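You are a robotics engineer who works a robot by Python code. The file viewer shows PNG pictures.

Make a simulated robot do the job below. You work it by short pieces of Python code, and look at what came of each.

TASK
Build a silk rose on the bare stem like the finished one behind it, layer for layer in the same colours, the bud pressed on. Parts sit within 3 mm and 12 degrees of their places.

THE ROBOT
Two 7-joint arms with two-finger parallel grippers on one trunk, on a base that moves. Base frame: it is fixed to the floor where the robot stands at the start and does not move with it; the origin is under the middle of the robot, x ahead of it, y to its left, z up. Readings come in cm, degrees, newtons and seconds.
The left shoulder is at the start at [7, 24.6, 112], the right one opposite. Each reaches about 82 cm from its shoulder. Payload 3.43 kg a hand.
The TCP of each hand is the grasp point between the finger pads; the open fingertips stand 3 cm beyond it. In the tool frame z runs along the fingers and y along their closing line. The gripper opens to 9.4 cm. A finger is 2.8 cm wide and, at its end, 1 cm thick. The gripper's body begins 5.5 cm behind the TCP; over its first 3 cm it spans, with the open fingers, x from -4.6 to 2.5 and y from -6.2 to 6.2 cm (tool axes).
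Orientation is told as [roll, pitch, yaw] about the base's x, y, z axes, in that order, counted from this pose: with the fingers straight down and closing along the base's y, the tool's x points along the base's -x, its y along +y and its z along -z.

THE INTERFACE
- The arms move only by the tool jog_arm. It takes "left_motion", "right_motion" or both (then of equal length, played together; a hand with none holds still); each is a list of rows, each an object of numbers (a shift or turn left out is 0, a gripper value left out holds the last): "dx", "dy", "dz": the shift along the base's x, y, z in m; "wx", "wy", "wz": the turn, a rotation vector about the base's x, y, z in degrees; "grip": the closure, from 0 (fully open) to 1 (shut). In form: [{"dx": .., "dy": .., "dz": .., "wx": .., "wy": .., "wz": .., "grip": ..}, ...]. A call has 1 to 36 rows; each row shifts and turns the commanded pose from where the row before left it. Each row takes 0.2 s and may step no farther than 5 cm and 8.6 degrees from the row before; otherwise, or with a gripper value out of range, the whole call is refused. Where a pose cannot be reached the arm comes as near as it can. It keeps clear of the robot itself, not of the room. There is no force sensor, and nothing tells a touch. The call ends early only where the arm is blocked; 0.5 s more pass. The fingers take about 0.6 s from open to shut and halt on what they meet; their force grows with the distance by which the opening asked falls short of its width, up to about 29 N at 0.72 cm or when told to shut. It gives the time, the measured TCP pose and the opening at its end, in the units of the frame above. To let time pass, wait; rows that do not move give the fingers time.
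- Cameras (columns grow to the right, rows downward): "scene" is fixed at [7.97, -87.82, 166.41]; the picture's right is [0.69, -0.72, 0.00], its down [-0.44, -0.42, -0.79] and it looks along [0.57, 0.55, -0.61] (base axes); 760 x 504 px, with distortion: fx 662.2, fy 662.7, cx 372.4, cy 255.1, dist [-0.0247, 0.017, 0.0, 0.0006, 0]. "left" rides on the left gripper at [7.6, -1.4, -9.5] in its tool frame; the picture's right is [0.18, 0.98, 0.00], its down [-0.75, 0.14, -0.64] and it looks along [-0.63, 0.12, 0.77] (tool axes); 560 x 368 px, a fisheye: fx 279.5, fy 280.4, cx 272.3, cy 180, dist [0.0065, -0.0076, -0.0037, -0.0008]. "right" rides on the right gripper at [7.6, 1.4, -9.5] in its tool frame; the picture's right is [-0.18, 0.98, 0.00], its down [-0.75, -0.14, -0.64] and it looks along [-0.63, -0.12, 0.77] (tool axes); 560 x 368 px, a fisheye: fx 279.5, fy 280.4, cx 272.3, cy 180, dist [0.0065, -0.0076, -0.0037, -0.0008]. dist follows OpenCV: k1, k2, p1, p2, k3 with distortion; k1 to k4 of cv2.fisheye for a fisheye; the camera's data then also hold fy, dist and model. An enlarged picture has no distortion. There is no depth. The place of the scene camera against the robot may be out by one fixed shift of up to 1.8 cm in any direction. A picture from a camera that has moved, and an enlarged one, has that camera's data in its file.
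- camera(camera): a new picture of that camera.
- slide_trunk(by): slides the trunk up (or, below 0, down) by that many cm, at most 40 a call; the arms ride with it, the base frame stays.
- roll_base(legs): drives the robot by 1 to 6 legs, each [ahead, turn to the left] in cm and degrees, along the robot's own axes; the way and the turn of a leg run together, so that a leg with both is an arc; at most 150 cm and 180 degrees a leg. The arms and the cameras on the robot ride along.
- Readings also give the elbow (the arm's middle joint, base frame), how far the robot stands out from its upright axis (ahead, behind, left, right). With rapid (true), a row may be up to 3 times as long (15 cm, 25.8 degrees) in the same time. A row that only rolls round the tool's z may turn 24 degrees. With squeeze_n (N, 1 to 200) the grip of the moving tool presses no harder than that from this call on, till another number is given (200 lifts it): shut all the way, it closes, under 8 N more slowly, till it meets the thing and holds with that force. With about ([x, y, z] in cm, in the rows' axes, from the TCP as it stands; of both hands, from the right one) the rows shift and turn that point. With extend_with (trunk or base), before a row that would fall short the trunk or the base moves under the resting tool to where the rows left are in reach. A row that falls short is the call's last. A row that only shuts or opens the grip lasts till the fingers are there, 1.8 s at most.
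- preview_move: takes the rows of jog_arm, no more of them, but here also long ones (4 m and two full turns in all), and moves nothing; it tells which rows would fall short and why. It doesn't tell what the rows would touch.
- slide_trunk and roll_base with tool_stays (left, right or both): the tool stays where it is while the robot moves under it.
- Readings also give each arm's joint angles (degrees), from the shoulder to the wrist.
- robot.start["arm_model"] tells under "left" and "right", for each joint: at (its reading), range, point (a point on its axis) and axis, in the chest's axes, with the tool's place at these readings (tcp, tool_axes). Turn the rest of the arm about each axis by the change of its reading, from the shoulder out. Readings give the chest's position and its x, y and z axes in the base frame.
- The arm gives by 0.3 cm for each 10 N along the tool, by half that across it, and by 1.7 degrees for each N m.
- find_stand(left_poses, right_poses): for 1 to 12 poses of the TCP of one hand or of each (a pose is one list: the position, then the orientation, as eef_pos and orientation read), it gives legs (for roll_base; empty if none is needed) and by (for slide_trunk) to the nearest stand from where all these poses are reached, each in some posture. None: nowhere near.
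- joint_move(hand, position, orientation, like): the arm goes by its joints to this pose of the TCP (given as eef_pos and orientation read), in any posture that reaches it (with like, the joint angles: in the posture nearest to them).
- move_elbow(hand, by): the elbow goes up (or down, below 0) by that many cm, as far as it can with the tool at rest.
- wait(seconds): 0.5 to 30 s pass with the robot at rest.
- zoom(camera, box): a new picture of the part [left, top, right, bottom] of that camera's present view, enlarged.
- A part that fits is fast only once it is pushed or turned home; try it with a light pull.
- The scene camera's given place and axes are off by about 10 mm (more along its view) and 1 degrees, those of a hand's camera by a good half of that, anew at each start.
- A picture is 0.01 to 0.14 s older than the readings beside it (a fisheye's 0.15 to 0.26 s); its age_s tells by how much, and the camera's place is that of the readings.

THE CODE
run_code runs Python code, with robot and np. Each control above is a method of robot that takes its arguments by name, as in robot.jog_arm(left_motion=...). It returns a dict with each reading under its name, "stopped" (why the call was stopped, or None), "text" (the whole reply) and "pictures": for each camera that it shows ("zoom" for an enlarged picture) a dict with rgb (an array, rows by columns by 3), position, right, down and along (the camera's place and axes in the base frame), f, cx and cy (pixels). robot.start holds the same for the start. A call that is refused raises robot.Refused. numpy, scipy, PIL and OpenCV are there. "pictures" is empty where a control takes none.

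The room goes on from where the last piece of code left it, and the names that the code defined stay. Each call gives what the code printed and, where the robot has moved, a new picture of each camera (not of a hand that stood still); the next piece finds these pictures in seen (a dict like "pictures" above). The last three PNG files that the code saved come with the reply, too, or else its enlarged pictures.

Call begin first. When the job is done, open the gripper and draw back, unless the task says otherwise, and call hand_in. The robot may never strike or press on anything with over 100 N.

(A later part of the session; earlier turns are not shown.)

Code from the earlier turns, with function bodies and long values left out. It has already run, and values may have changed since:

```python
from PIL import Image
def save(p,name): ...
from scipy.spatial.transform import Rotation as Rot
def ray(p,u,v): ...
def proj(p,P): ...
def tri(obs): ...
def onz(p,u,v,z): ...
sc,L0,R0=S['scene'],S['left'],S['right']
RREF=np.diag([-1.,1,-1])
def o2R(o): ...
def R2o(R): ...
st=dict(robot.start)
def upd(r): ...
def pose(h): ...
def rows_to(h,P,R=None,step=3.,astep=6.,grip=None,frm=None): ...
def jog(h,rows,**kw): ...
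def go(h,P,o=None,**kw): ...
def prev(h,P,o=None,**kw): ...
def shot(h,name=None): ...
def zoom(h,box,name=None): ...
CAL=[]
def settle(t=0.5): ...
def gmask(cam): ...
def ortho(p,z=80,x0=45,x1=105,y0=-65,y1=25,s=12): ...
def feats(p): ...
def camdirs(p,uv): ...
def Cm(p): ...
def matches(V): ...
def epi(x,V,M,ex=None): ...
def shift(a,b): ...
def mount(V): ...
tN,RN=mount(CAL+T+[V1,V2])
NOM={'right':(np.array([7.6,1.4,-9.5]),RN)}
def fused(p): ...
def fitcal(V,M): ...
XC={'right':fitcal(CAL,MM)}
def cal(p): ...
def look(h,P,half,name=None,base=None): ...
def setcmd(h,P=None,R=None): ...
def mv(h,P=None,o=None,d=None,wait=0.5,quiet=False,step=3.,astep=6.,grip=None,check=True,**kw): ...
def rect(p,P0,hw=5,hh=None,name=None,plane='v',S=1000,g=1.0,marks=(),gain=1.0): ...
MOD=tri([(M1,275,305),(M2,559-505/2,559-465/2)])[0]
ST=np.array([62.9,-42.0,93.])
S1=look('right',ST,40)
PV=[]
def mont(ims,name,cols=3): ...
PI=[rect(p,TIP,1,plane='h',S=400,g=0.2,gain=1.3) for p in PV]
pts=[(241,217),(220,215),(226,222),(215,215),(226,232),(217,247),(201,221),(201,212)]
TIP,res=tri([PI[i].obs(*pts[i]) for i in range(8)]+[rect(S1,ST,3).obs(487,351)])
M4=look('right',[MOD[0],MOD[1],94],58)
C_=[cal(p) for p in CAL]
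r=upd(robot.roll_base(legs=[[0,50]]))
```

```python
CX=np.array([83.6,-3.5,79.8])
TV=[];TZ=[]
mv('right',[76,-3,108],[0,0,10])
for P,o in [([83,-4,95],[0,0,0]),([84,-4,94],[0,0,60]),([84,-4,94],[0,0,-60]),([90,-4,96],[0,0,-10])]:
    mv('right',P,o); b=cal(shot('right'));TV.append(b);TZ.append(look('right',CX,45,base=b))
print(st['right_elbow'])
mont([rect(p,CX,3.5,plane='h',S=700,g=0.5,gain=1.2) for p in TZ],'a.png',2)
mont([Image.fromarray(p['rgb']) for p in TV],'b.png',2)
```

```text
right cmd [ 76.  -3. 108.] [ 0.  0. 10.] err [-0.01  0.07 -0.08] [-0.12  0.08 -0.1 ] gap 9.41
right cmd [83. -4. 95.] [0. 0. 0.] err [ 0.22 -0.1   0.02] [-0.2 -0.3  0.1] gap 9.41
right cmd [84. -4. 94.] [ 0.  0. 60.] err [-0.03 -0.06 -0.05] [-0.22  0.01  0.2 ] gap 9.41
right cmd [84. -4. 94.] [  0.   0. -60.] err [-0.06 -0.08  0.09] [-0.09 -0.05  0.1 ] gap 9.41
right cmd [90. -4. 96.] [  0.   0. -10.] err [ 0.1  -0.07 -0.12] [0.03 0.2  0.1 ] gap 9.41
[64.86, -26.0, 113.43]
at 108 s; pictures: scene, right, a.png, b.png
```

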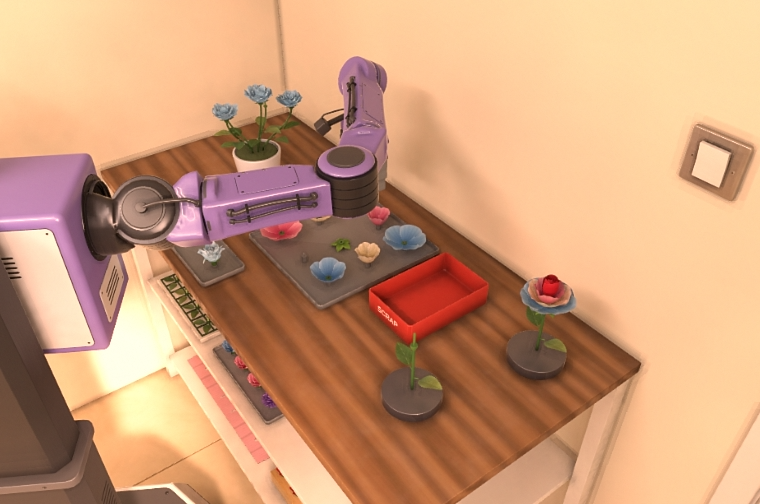

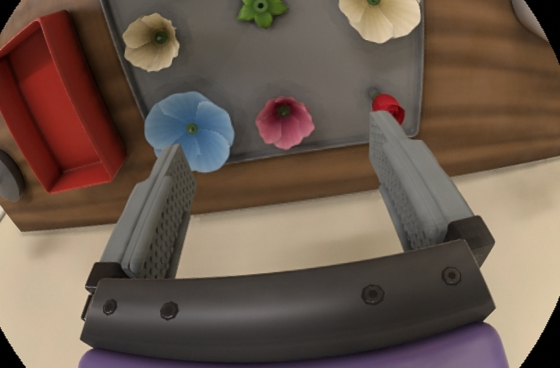

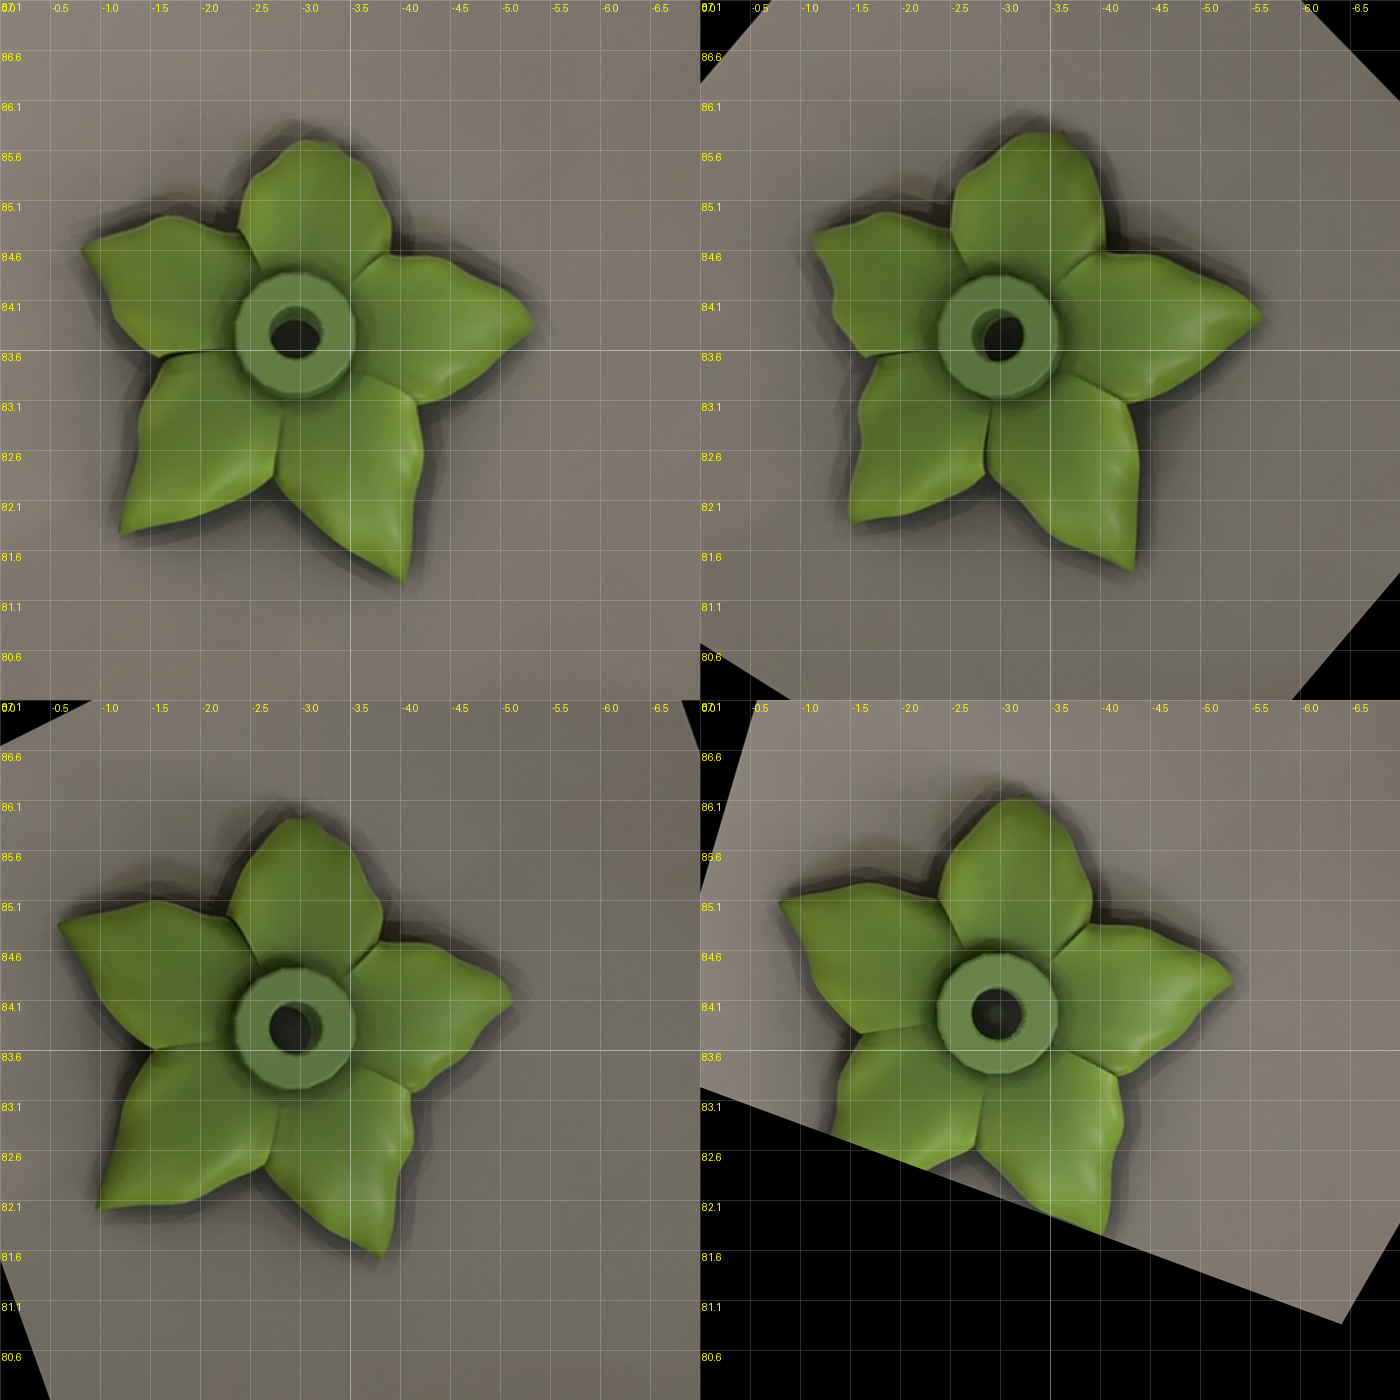

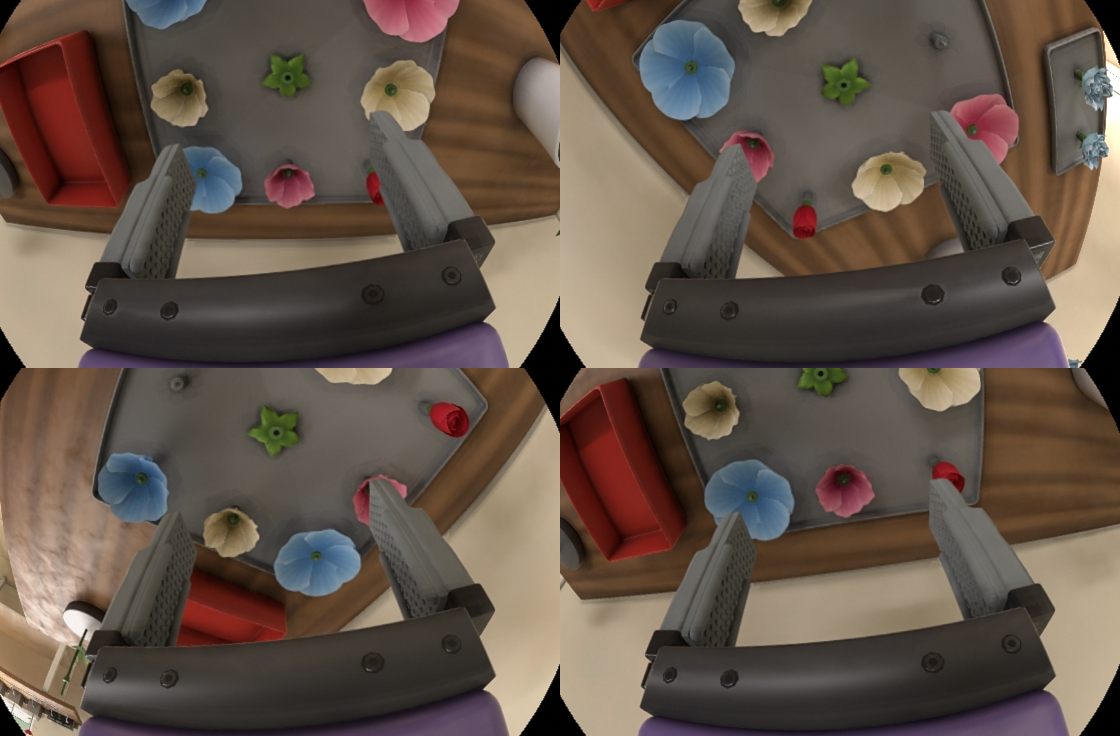

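```python
I=[rect(p,CX,3.5,plane='h',S=700) for p in TZ]
HC=tri([I[0].obs(296,333),I[1].obs(298,336),I[2].obs(295,328),I[3].obs(298,313)]);print('hub',HC)
for n,pp in [('tipA',[(82,250),(111,241),(57,225),(79,203)]),('tipB',[(535,325),(564,317),(512,300),(533,281)]),('tipC',[(405,582),(433,571),(384,558)]),('tipD',[(120,533),(149,522),(97,509)])]:
    print(n,tri([I[i].obs(*q) for i,q in enumerate(pp)])[0])
BL=tri([(TV[0],202,174),(TV[1],131,68),(TV[2],316,187),(TV[3],192,129)]);print('blueL',BL)
CM=tri([(TV[0],390,90),(TV[1],326,170),(TV[3],374,1)]);print('creamM',CM)
PS=tri([(TV[0],288,171),(TV[3],283,111)]);print('pinkS',PS)
BU=tri([(TV[1],244,231),(TV[2],454,53)]);print('bud',BU)
print('creamS',tri([(TV[0],185,90),(TV[2],233,152),(TV[3],161,37)]))
print('peg',tri([(TV[1],377,42),(TV[2],179,15)]))
mv('right',[76,-2,95],[0,-20,0])
mv('right',[75,-2,90],[0,-45,0])
b=cal(shot('right'));C1=look('right',HC[0],45,base=b)
rect(C1,HC[0],3.5,name='a.png',g=0.5,gain=1.2)
```

```text
hub (array([83.86, -2.97, 79.62]), [0.026016339765975723, 0.09127552494189324, 0.03168225284805626, 0.12329102119973492])
tipA [85.04 -0.72 78.67]
tipB [84.24 -5.47 78.71]
tipC [81.5  -4.1  78.87]
tipD [82.02 -1.13 78.82]
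blueL (array([ 92.35, -13.73,  80.32]), [0.04200591777462049, 0.06695018929475897, 0.09016174775601074, 0.11295680499311622])
creamM (array([86.11,  6.59, 80.14]), [0.09282937432815773, 0.16358171288821663, 0.19831544667392173])
pinkS (array([94.29, -4.57, 79.58]), [0.05804284032019417, 0.058042840320201905])
bud (array([95.4 ,  4.82, 84.18]), [0.11520181307248079, 0.1152018130724815])
creamS (array([ 82.75, -12.18,  80.39]), [0.08206506509233577, 0.06688283417665096, 0.13763103977386962])
peg (array([74.8 , -1.16, 79.51]), [0.08620581723234941, 0.0862058172323558])
right cmd [76. -2. 95.] [  0. -20.   0.] err [0.24 0.02 0.26] [0.19 0.1  0.17] gap 9.41
NOT MOVED right hand would fall short: row 5 (row 5: joint 4 at its end (1 is at the shoulder); short by 1.0 cm and 5.0 degrees; the last pose is in reach with the trunk moved by 5.0 cm; with extend_with the robot looks for a place from which the rows are in reach)
Traceback (most recent call last):
  File "code23", line 13, in <module>
    mv('right',[75,-2,90],[0,-45,0])
    ~~^^^^^^^^^^^^^^^^^^^^^^^^^^^^^^
  File "code15", line 26, in mv
    if 'every row is in reach' not in t: print('NOT MOVED',t); raise RuntimeError('unreachable')
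                                                               ^^^^^^^^^^^^^^^^^^^^^^^^^^^^^^^^^
RuntimeError: unreachable
at 110 s; pictures: scene, right
```

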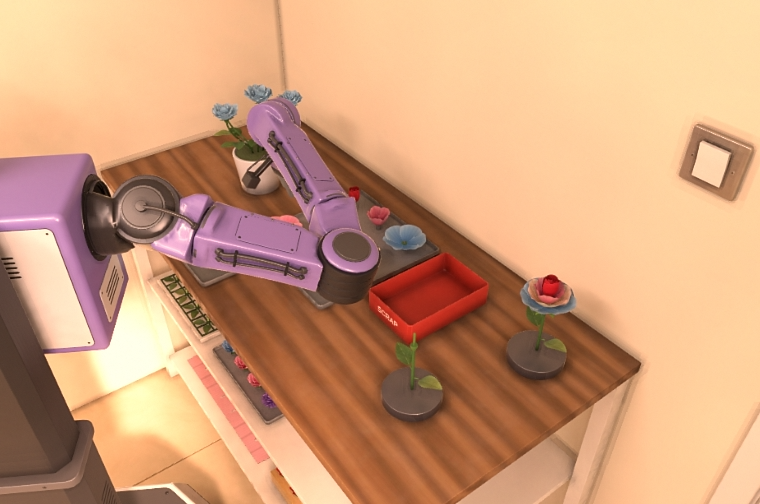

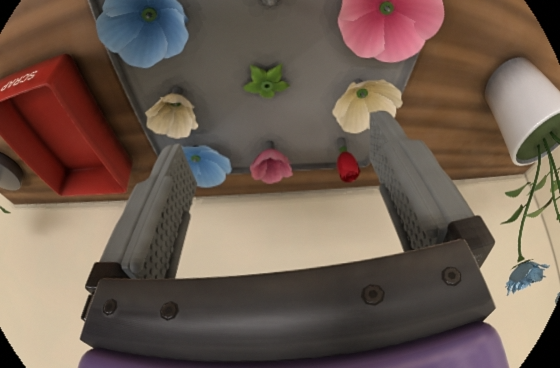

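```python
print(st['right_elbow'])
b=cal(shot('right'));C1=look('right',HC[0],45,base=b)
rect(C1,HC[0],3.5,name='a.png',g=0.5,gain=1.2)
mv('right',[79,-2,91],[0,-42,0]);print(st['right_elbow'])
b=cal(shot('right'));C2=look('right',HC[0],45,base=b)
rect(C2,HC[0],3.5,2,name='a.png',g=0.5,gain=1.3)
C3=look('right',[94.3,-4.6,82],60,base=b);rect(C3,[94.3,-4.6,81],5,4,name='b.png',g=0.5,gain=1.3)
C4=look('right',[95.4,4.8,82],45,base=b);rect(C4,[95.4,4.8,81],4,4,name='c.png',g=0.5,gain=1.3)
```

```text
[57.49, -32.15, 104.36]
right cmd [79. -2. 91.] [  0. -42.   0.] err [ 0.06 -0.03 -0.02] [-0.07  0.1   0.03] gap 9.41
[55.02, -33.48, 101.73]
at 111 s; pictures: scene, right, a.png, b.png, c.png
```

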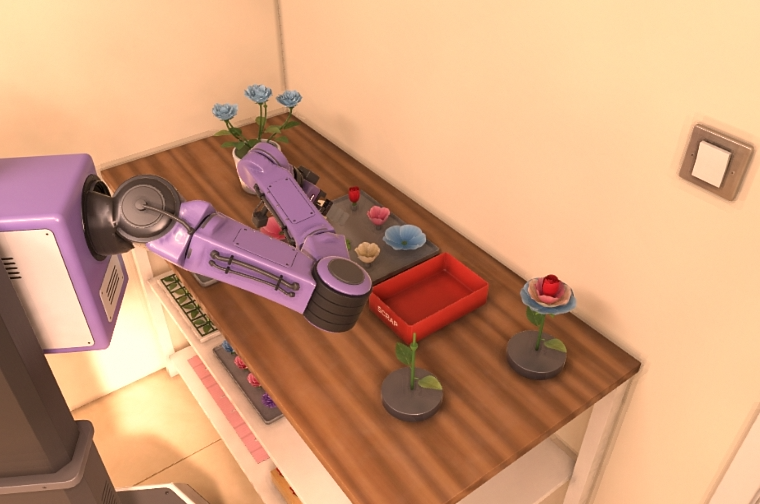

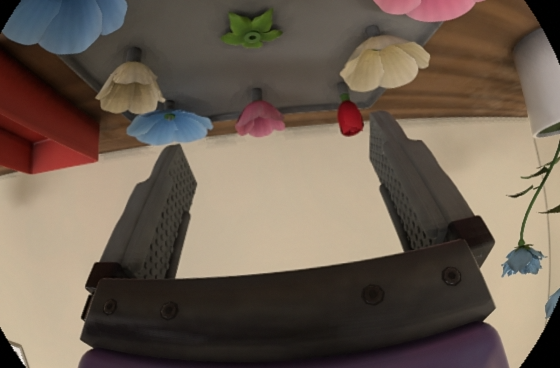

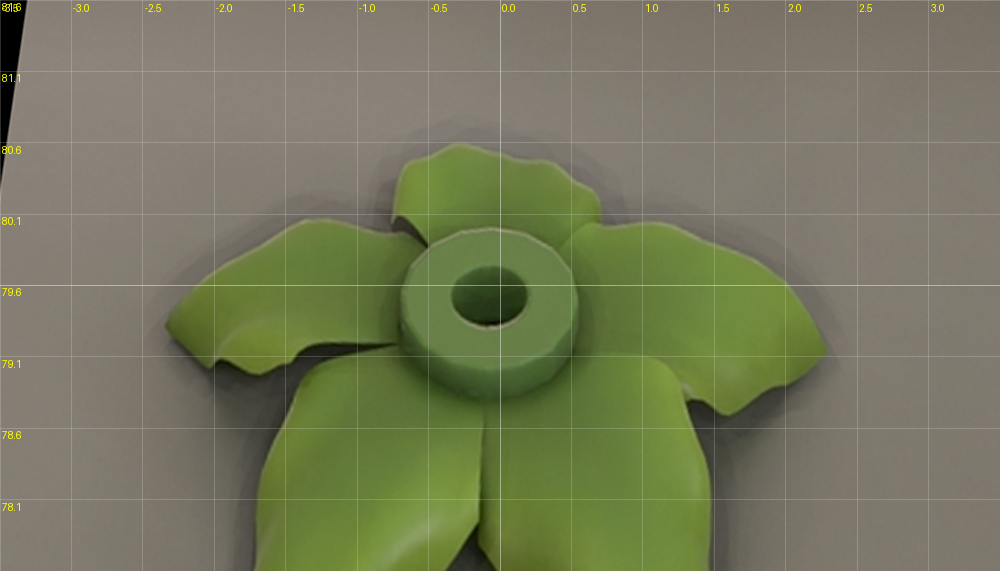

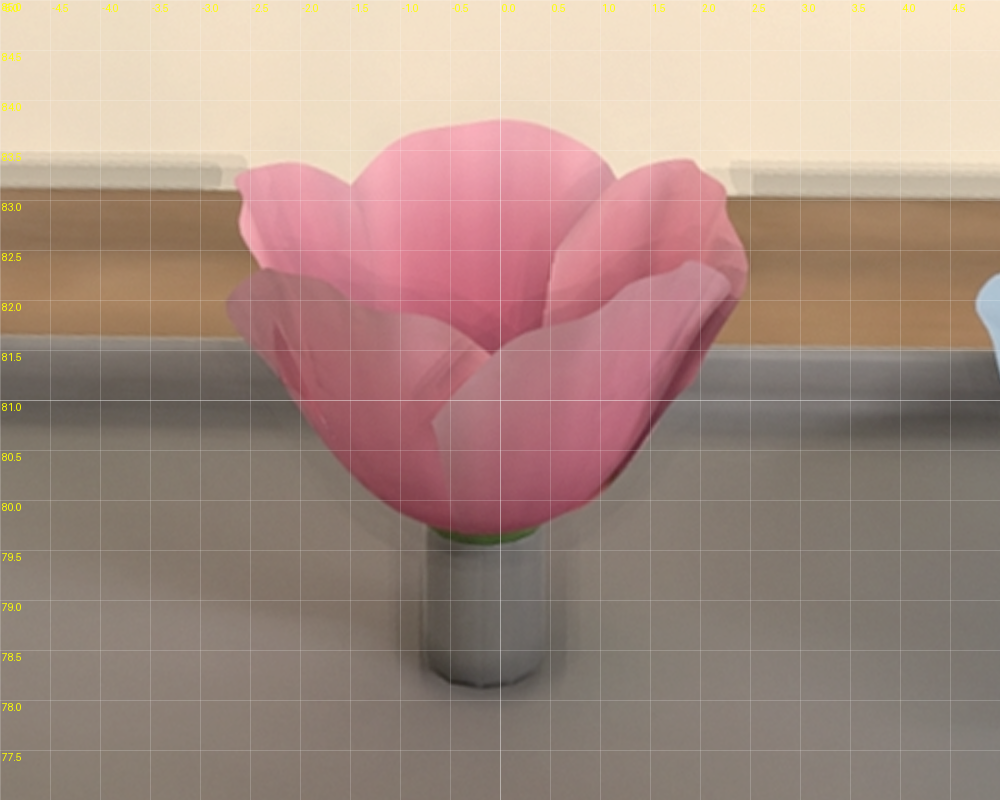

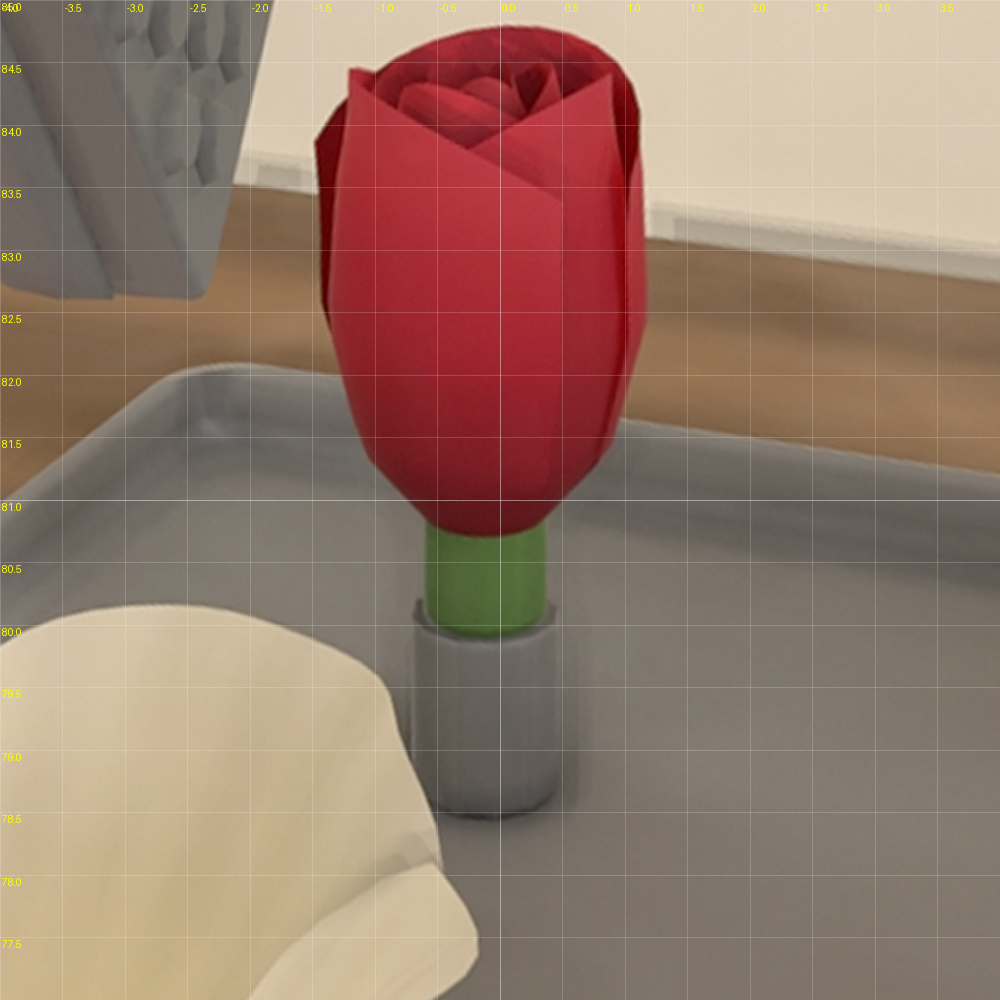

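```python
r=upd(robot.slide_trunk(by=8));settle();setcmd('right');setcmd('left');print(st['right_elbow'],st['right_eef_pos'])
mv('right',[83.86,-2.97,96],[0,0,0]);print(st['right_elbow'])
r=upd(robot.move_elbow(hand='right',by=6));settle();print(r['text'])
def grip(h,gap=None,val=None,n=1,**kw):
    g=val if val is not None else 1-gap/9.4
    jog(h,[dict(grip=float(g))]*n,**kw);settle();print('gap',st[h+'_finger_gap'])
grip('right',2.0)
def T2W(h,t,p=None):
    P,R=p['tcp'] if p else pose(h);return P+R@np.array(t,float)
F1=look('right',T2W('right',[0,0,2]),50)
from PIL import ImageDraw
def overlay(p,pts,name,scale=2,lines=()):
    im=Image.fromarray(p['rgb']).resize((p['rgb'].shape[1]*scale,p['rgb'].shape[0]*scale),Image.LANCZOS);D=ImageDraw.Draw(im)
    for q in pts:
        u,v=(proj(p,q)+.5)*scale;D.ellipse([u-3,v-3,u+3,v+3],outline=(255,0,255))
    for l in lines:
        D.line([tuple((x+.5)*scale) for x in proj(p,l)],fill=(0,255,255))
    if name: im.save(name)
    return im
g=st['right_finger_gap']/2
overlay(F1,[],'a.png',lines=[[T2W('right',[x,s_*g,z]) for x,z in [(1.4,0),(1.4,3),(-1.4,3),(-1.4,0)]] for s_ in(-1,1)])
```

```text
[54.66, -33.3, 109.55] [79.1, -2.08, 98.95]
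right cmd [83.86 -2.97 96.  ] [0. 0. 0.] err [-0.04  0.06 -0.03] [ 0.  -0.3  0. ] gap 9.41
[62.24, -28.91, 116.58]
time: 118.9
left_eef_pos: [14.43, 43.9, 121.8]
left_orientation: [0.1, 0.2, 50.2]
left_finger_gap: 9.4
left_joint angles: [168.6, 77.9, 48.1, 128.7, -2.0, -140.4, 105.4]
left_elbow: [-16.34, 41.75, 128.64]
right_eef_pos: [83.7, -2.96, 95.83]
right_orientation: [-0.1, -0.3, 0.0]
right_finger_gap: 9.41
right_joint angles: [60.0, 95.0, 108.8, 100.8, -61.6, -94.1, 84.4]
right_elbow: [63.15, -28.67, 121.36]
trunk travel left (down, up): [-78.6, 5.4]
robot x, y, heading: [17.02, 0.12, 50.0]
stands out: [46.5, 27.2, 59.7, 60.7]
chest position: [16.81, -0.02, 120.69]
chest axes: [[0.6428, 0.766, 0.0001], [-0.766, 0.6428, 0.0], [0.0, -0.0001, 1.0]]
gap 1.97
at 121 s; pictures: scene, right, left, a.png
```

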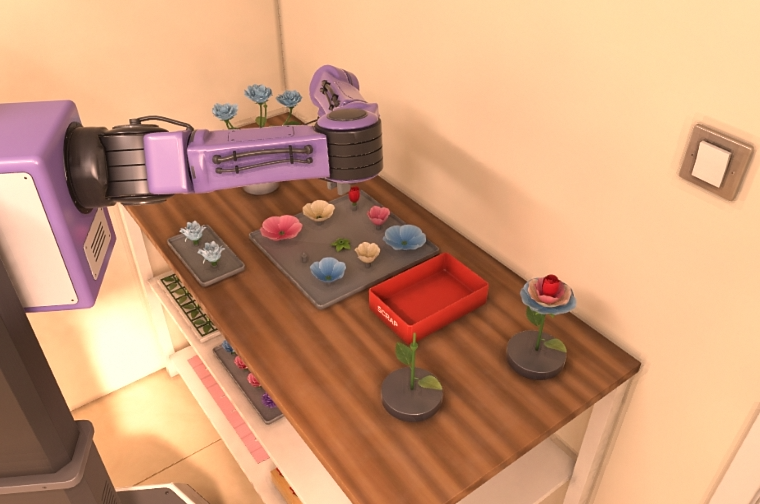

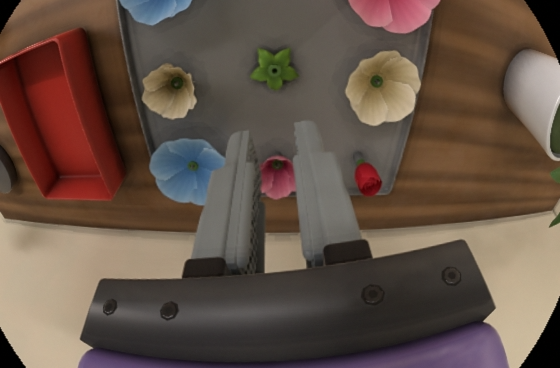

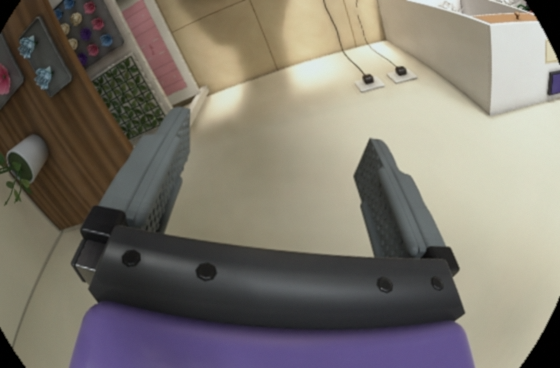

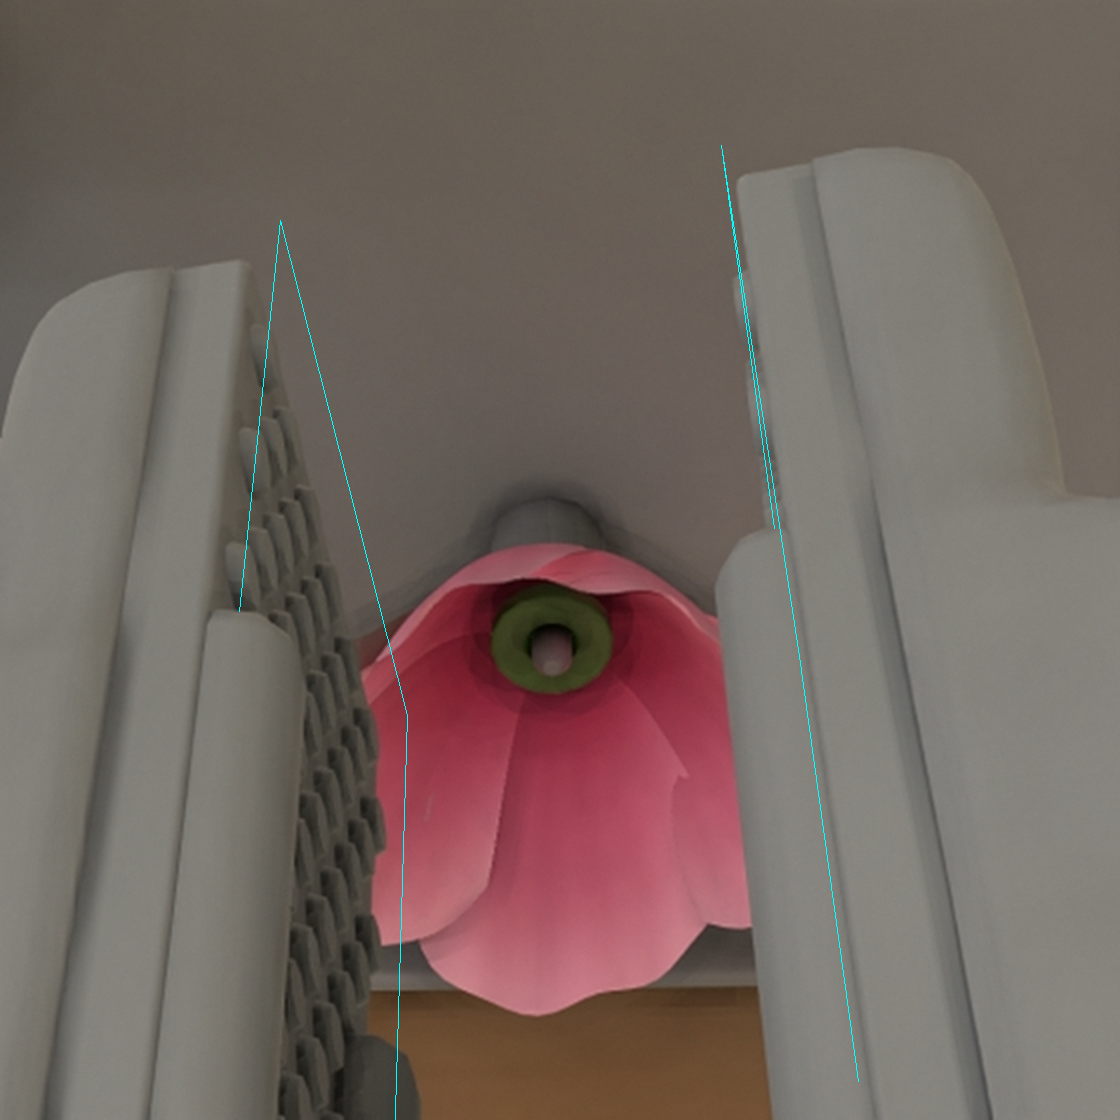

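```python
mv('right',[83.86,-2.97,86],[0,0,0])
mv('right',[83.86,-2.97,83.6],step=1)
print(st['right_elbow'])
F2=look('right',HC[0],45)
rect(F2,HC[0],2.5,plane='h',name='a.png',g=0.5,gain=1.2,marks=[[83.86,-2.97,79.6]])
Z=zoom('scene',[305,205,385,258],'b.png')
```

```text
right cmd [83.86 -2.97 86.  ] [0. 0. 0.] err [-0.06  0.19 -0.04] [ 0.  -0.3  0. ] gap 1.97
right cmd [83.86 -2.97 83.6 ] [0. 0. 0.] err [0.01 0.06 0.  ] [ 0.  -0.3  0. ] gap 1.97
[64.8, -25.72, 118.3]
at 124 s; pictures: scene, right, a.png, b.png
```

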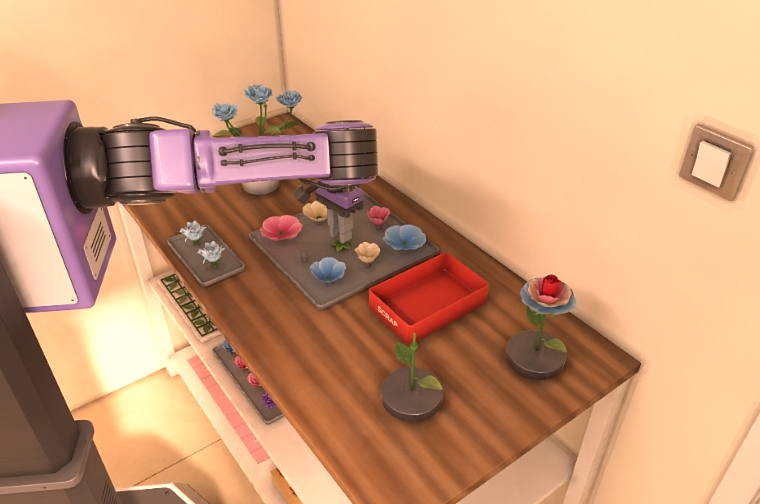

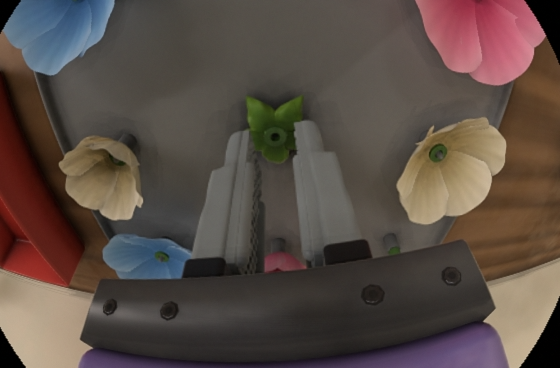

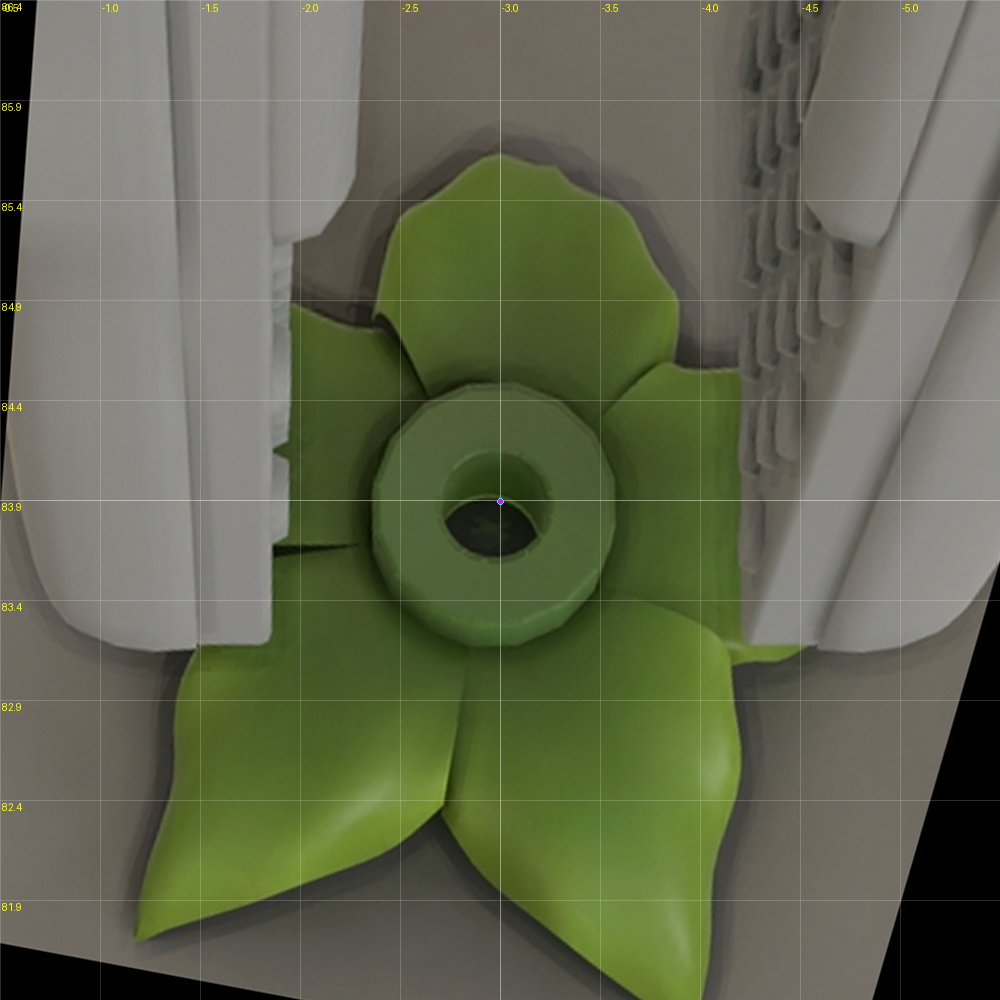

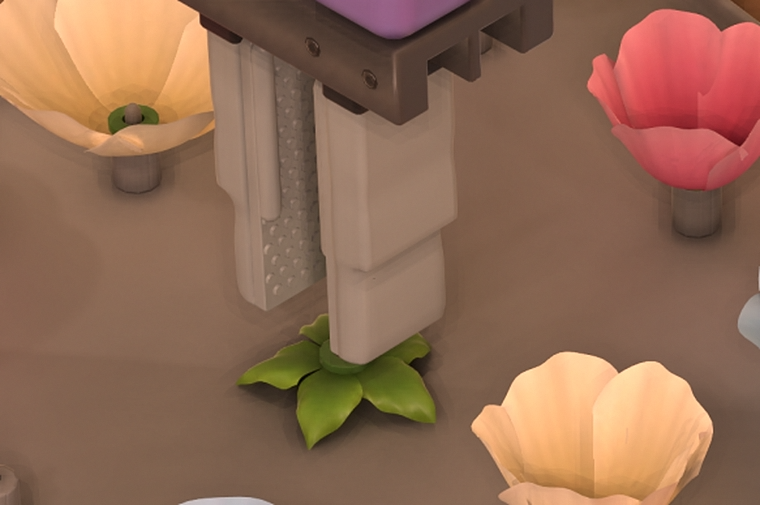

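```python
mv('right',[83.85,-2.96,82.3],step=0.5)
F3=look('right',HC[0],45)
a=rect(F3,HC[0],2.5,plane='h',S=700,g=0.5,gain=1.2)
Z=zoom('scene',[305,205,385,258],'b.png')
grip('right',val=1,squeeze_n=10)
F4=look('right',HC[0],45)
mont([a,rect(F4,HC[0],2.5,plane='h',S=700,g=0.5,gain=1.2)],'a.png',2)
Z=zoom('scene',[305,205,385,258],'c.png')
```

```text
right cmd [83.85 -2.96 82.3 ] [0. 0. 0.] err [-0.02 -0.05  0.03] [ 0.  -0.3  0. ] gap 1.97
gap 1.1
at 127 s; pictures: scene, right, b.png, a.png, c.png
```

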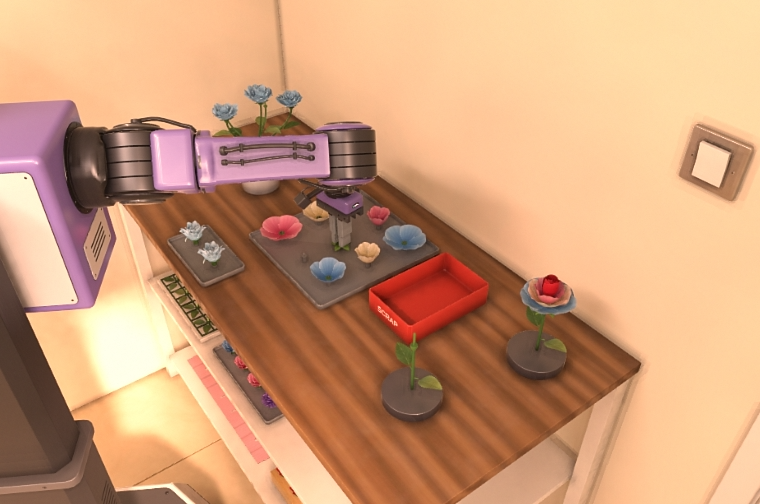

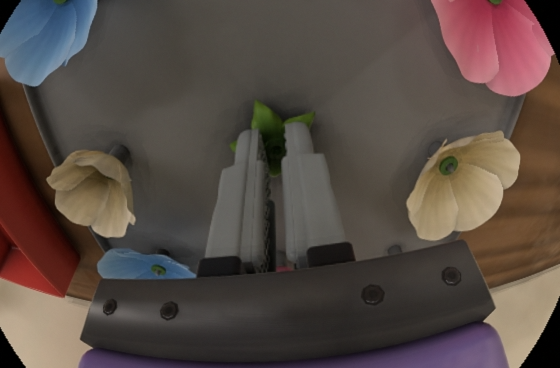

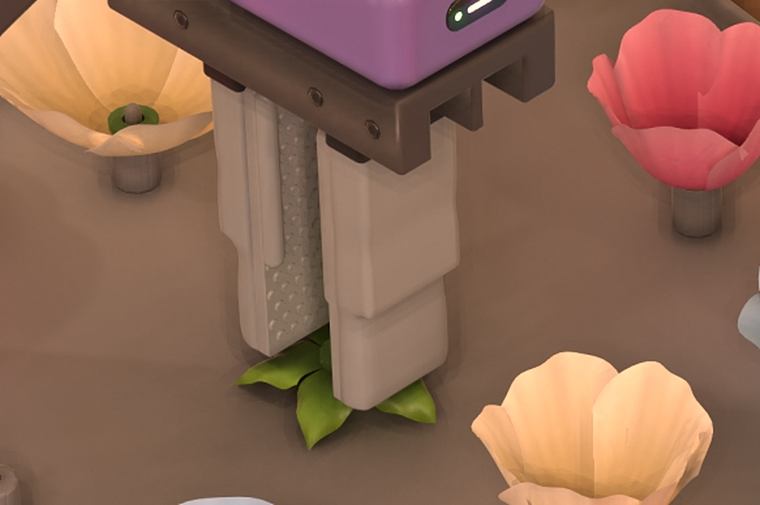

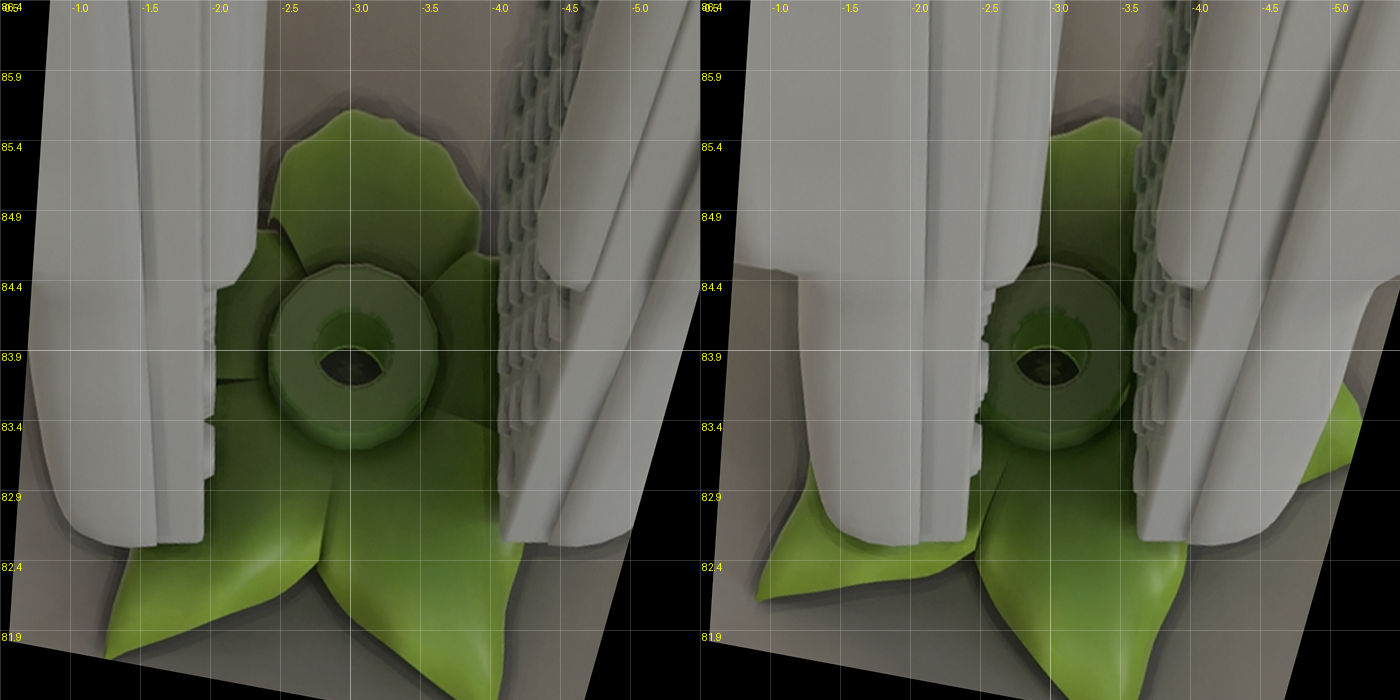

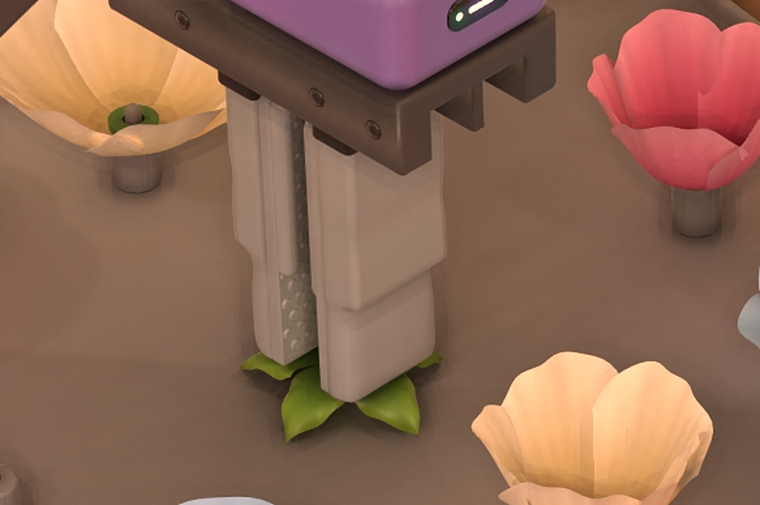

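```python
mv('right',d=[0,0,1.5],step=0.5)
mv('right',d=[0,0,4],step=2)
def toolpic(p):
    """picture with the camera placed in a 'level tool frame': x forward(-tool x), y left, z up, origin at the TCP"""
    x=XC[p['cam']];t,R=NOM[p['cam']];t=0.5*(t+tN) if p['cam']=='right' else t
    C=RREF@R@Rot.from_rotvec(x[3:6],degrees=True).as_matrix()
    q=dict(p);q.update(position=RREF@(t+R@x[:3]),right=C[:,0],down=C[:,1],along=C[:,2]);return q
F5=look('right',T2W('right',[0,0,2.7]),45)
HT=[0,0,-2.68]
mont([rect(toolpic(p),HT,2.5,plane='h',S=700,g=0.5,gain=1.4) for p in (F4,F5)],'a.png',2)
Z=zoom('scene',[305,190,385,243],'c.png')
```

```text
right cmd [83.85 -2.96 83.8 ] [0. 0. 0.] err [-0.02 -0.02  0.11] [ 0.  -0.3  0. ] gap 0.02
right cmd [83.85 -2.96 87.8 ] [0. 0. 0.] err [ 0.05 -0.09  0.08] [ 0.  -0.3  0. ] gap 0.02
at 130 s; pictures: scene, right, a.png, c.png
```

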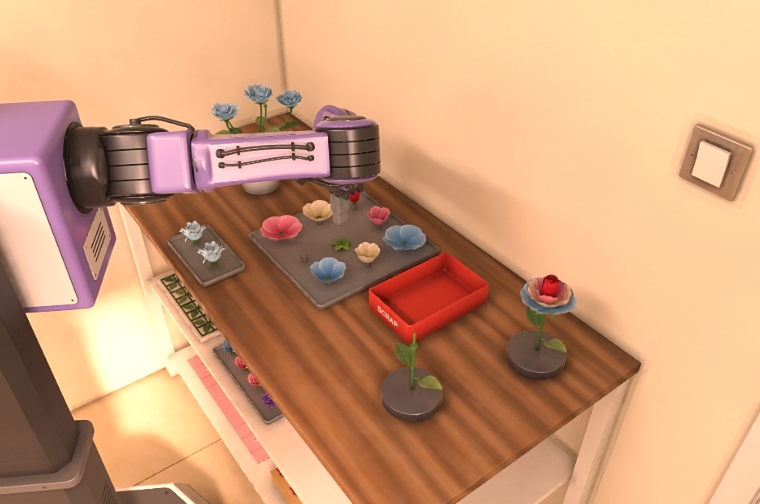

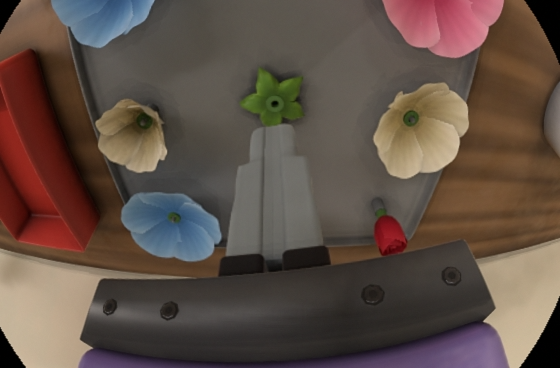

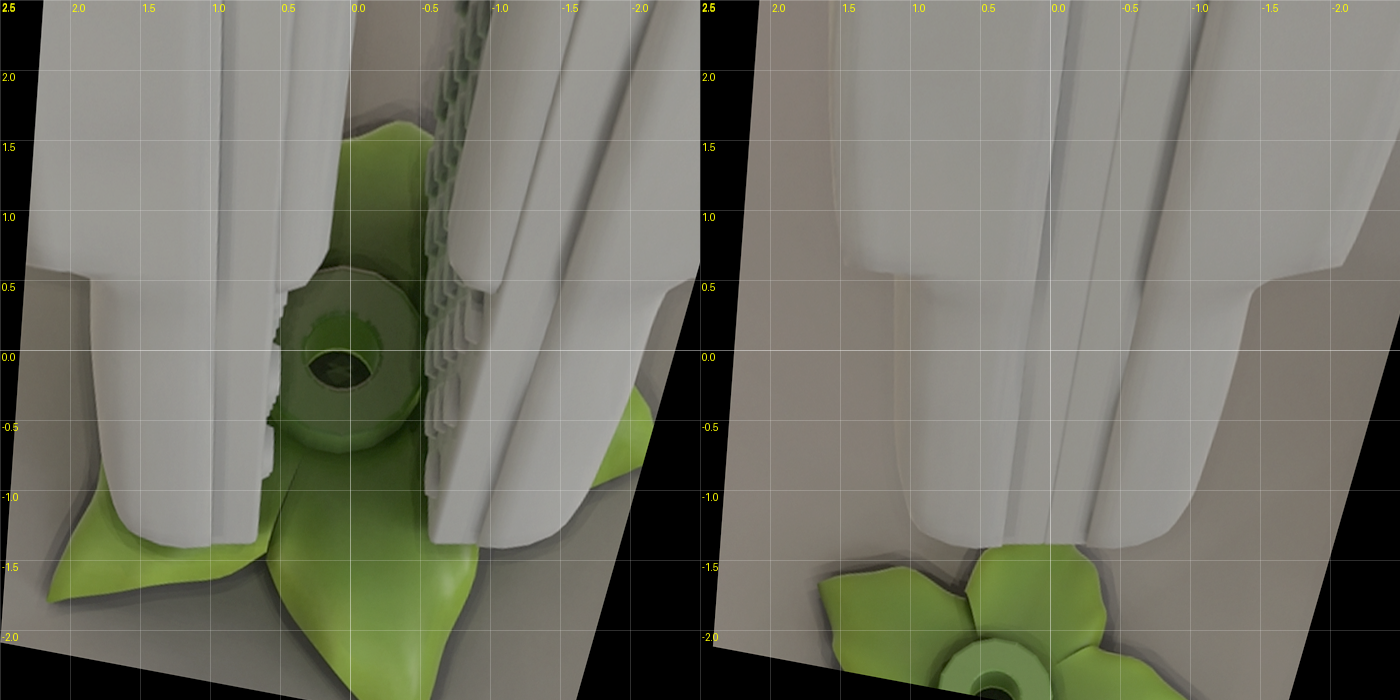

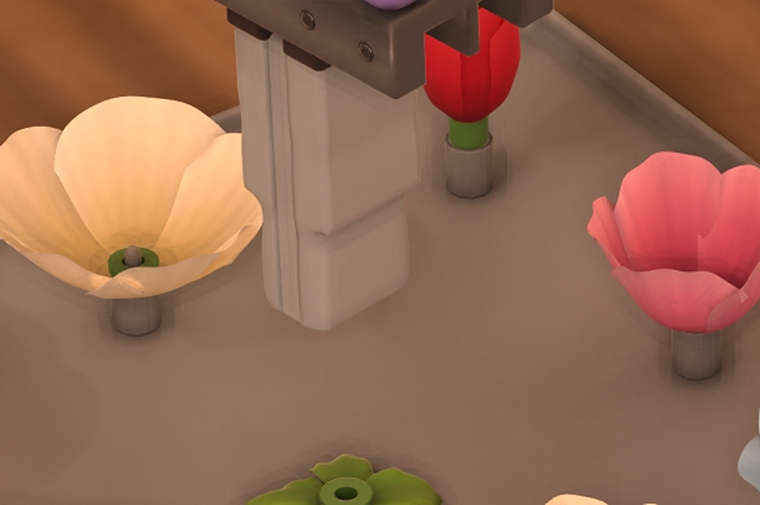

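```python
grip('right',2.0,squeeze_n=15)
mv('right',[83.85,-2.96,83.6],step=2)
F2=look('right',HC[0],45)
rect(F2,HC[0],2.5,plane='h',name='a.png',g=0.5,gain=1.2,marks=[[83.86,-2.97,79.6]])
```

```text
gap 2.02
right cmd [83.85 -2.96 83.6 ] [0. 0. 0.] err [ 0.03  0.14 -0.13] [-0.2 -0.2 -0.1] gap 2.02
at 132 s; pictures: scene, right, a.png
```

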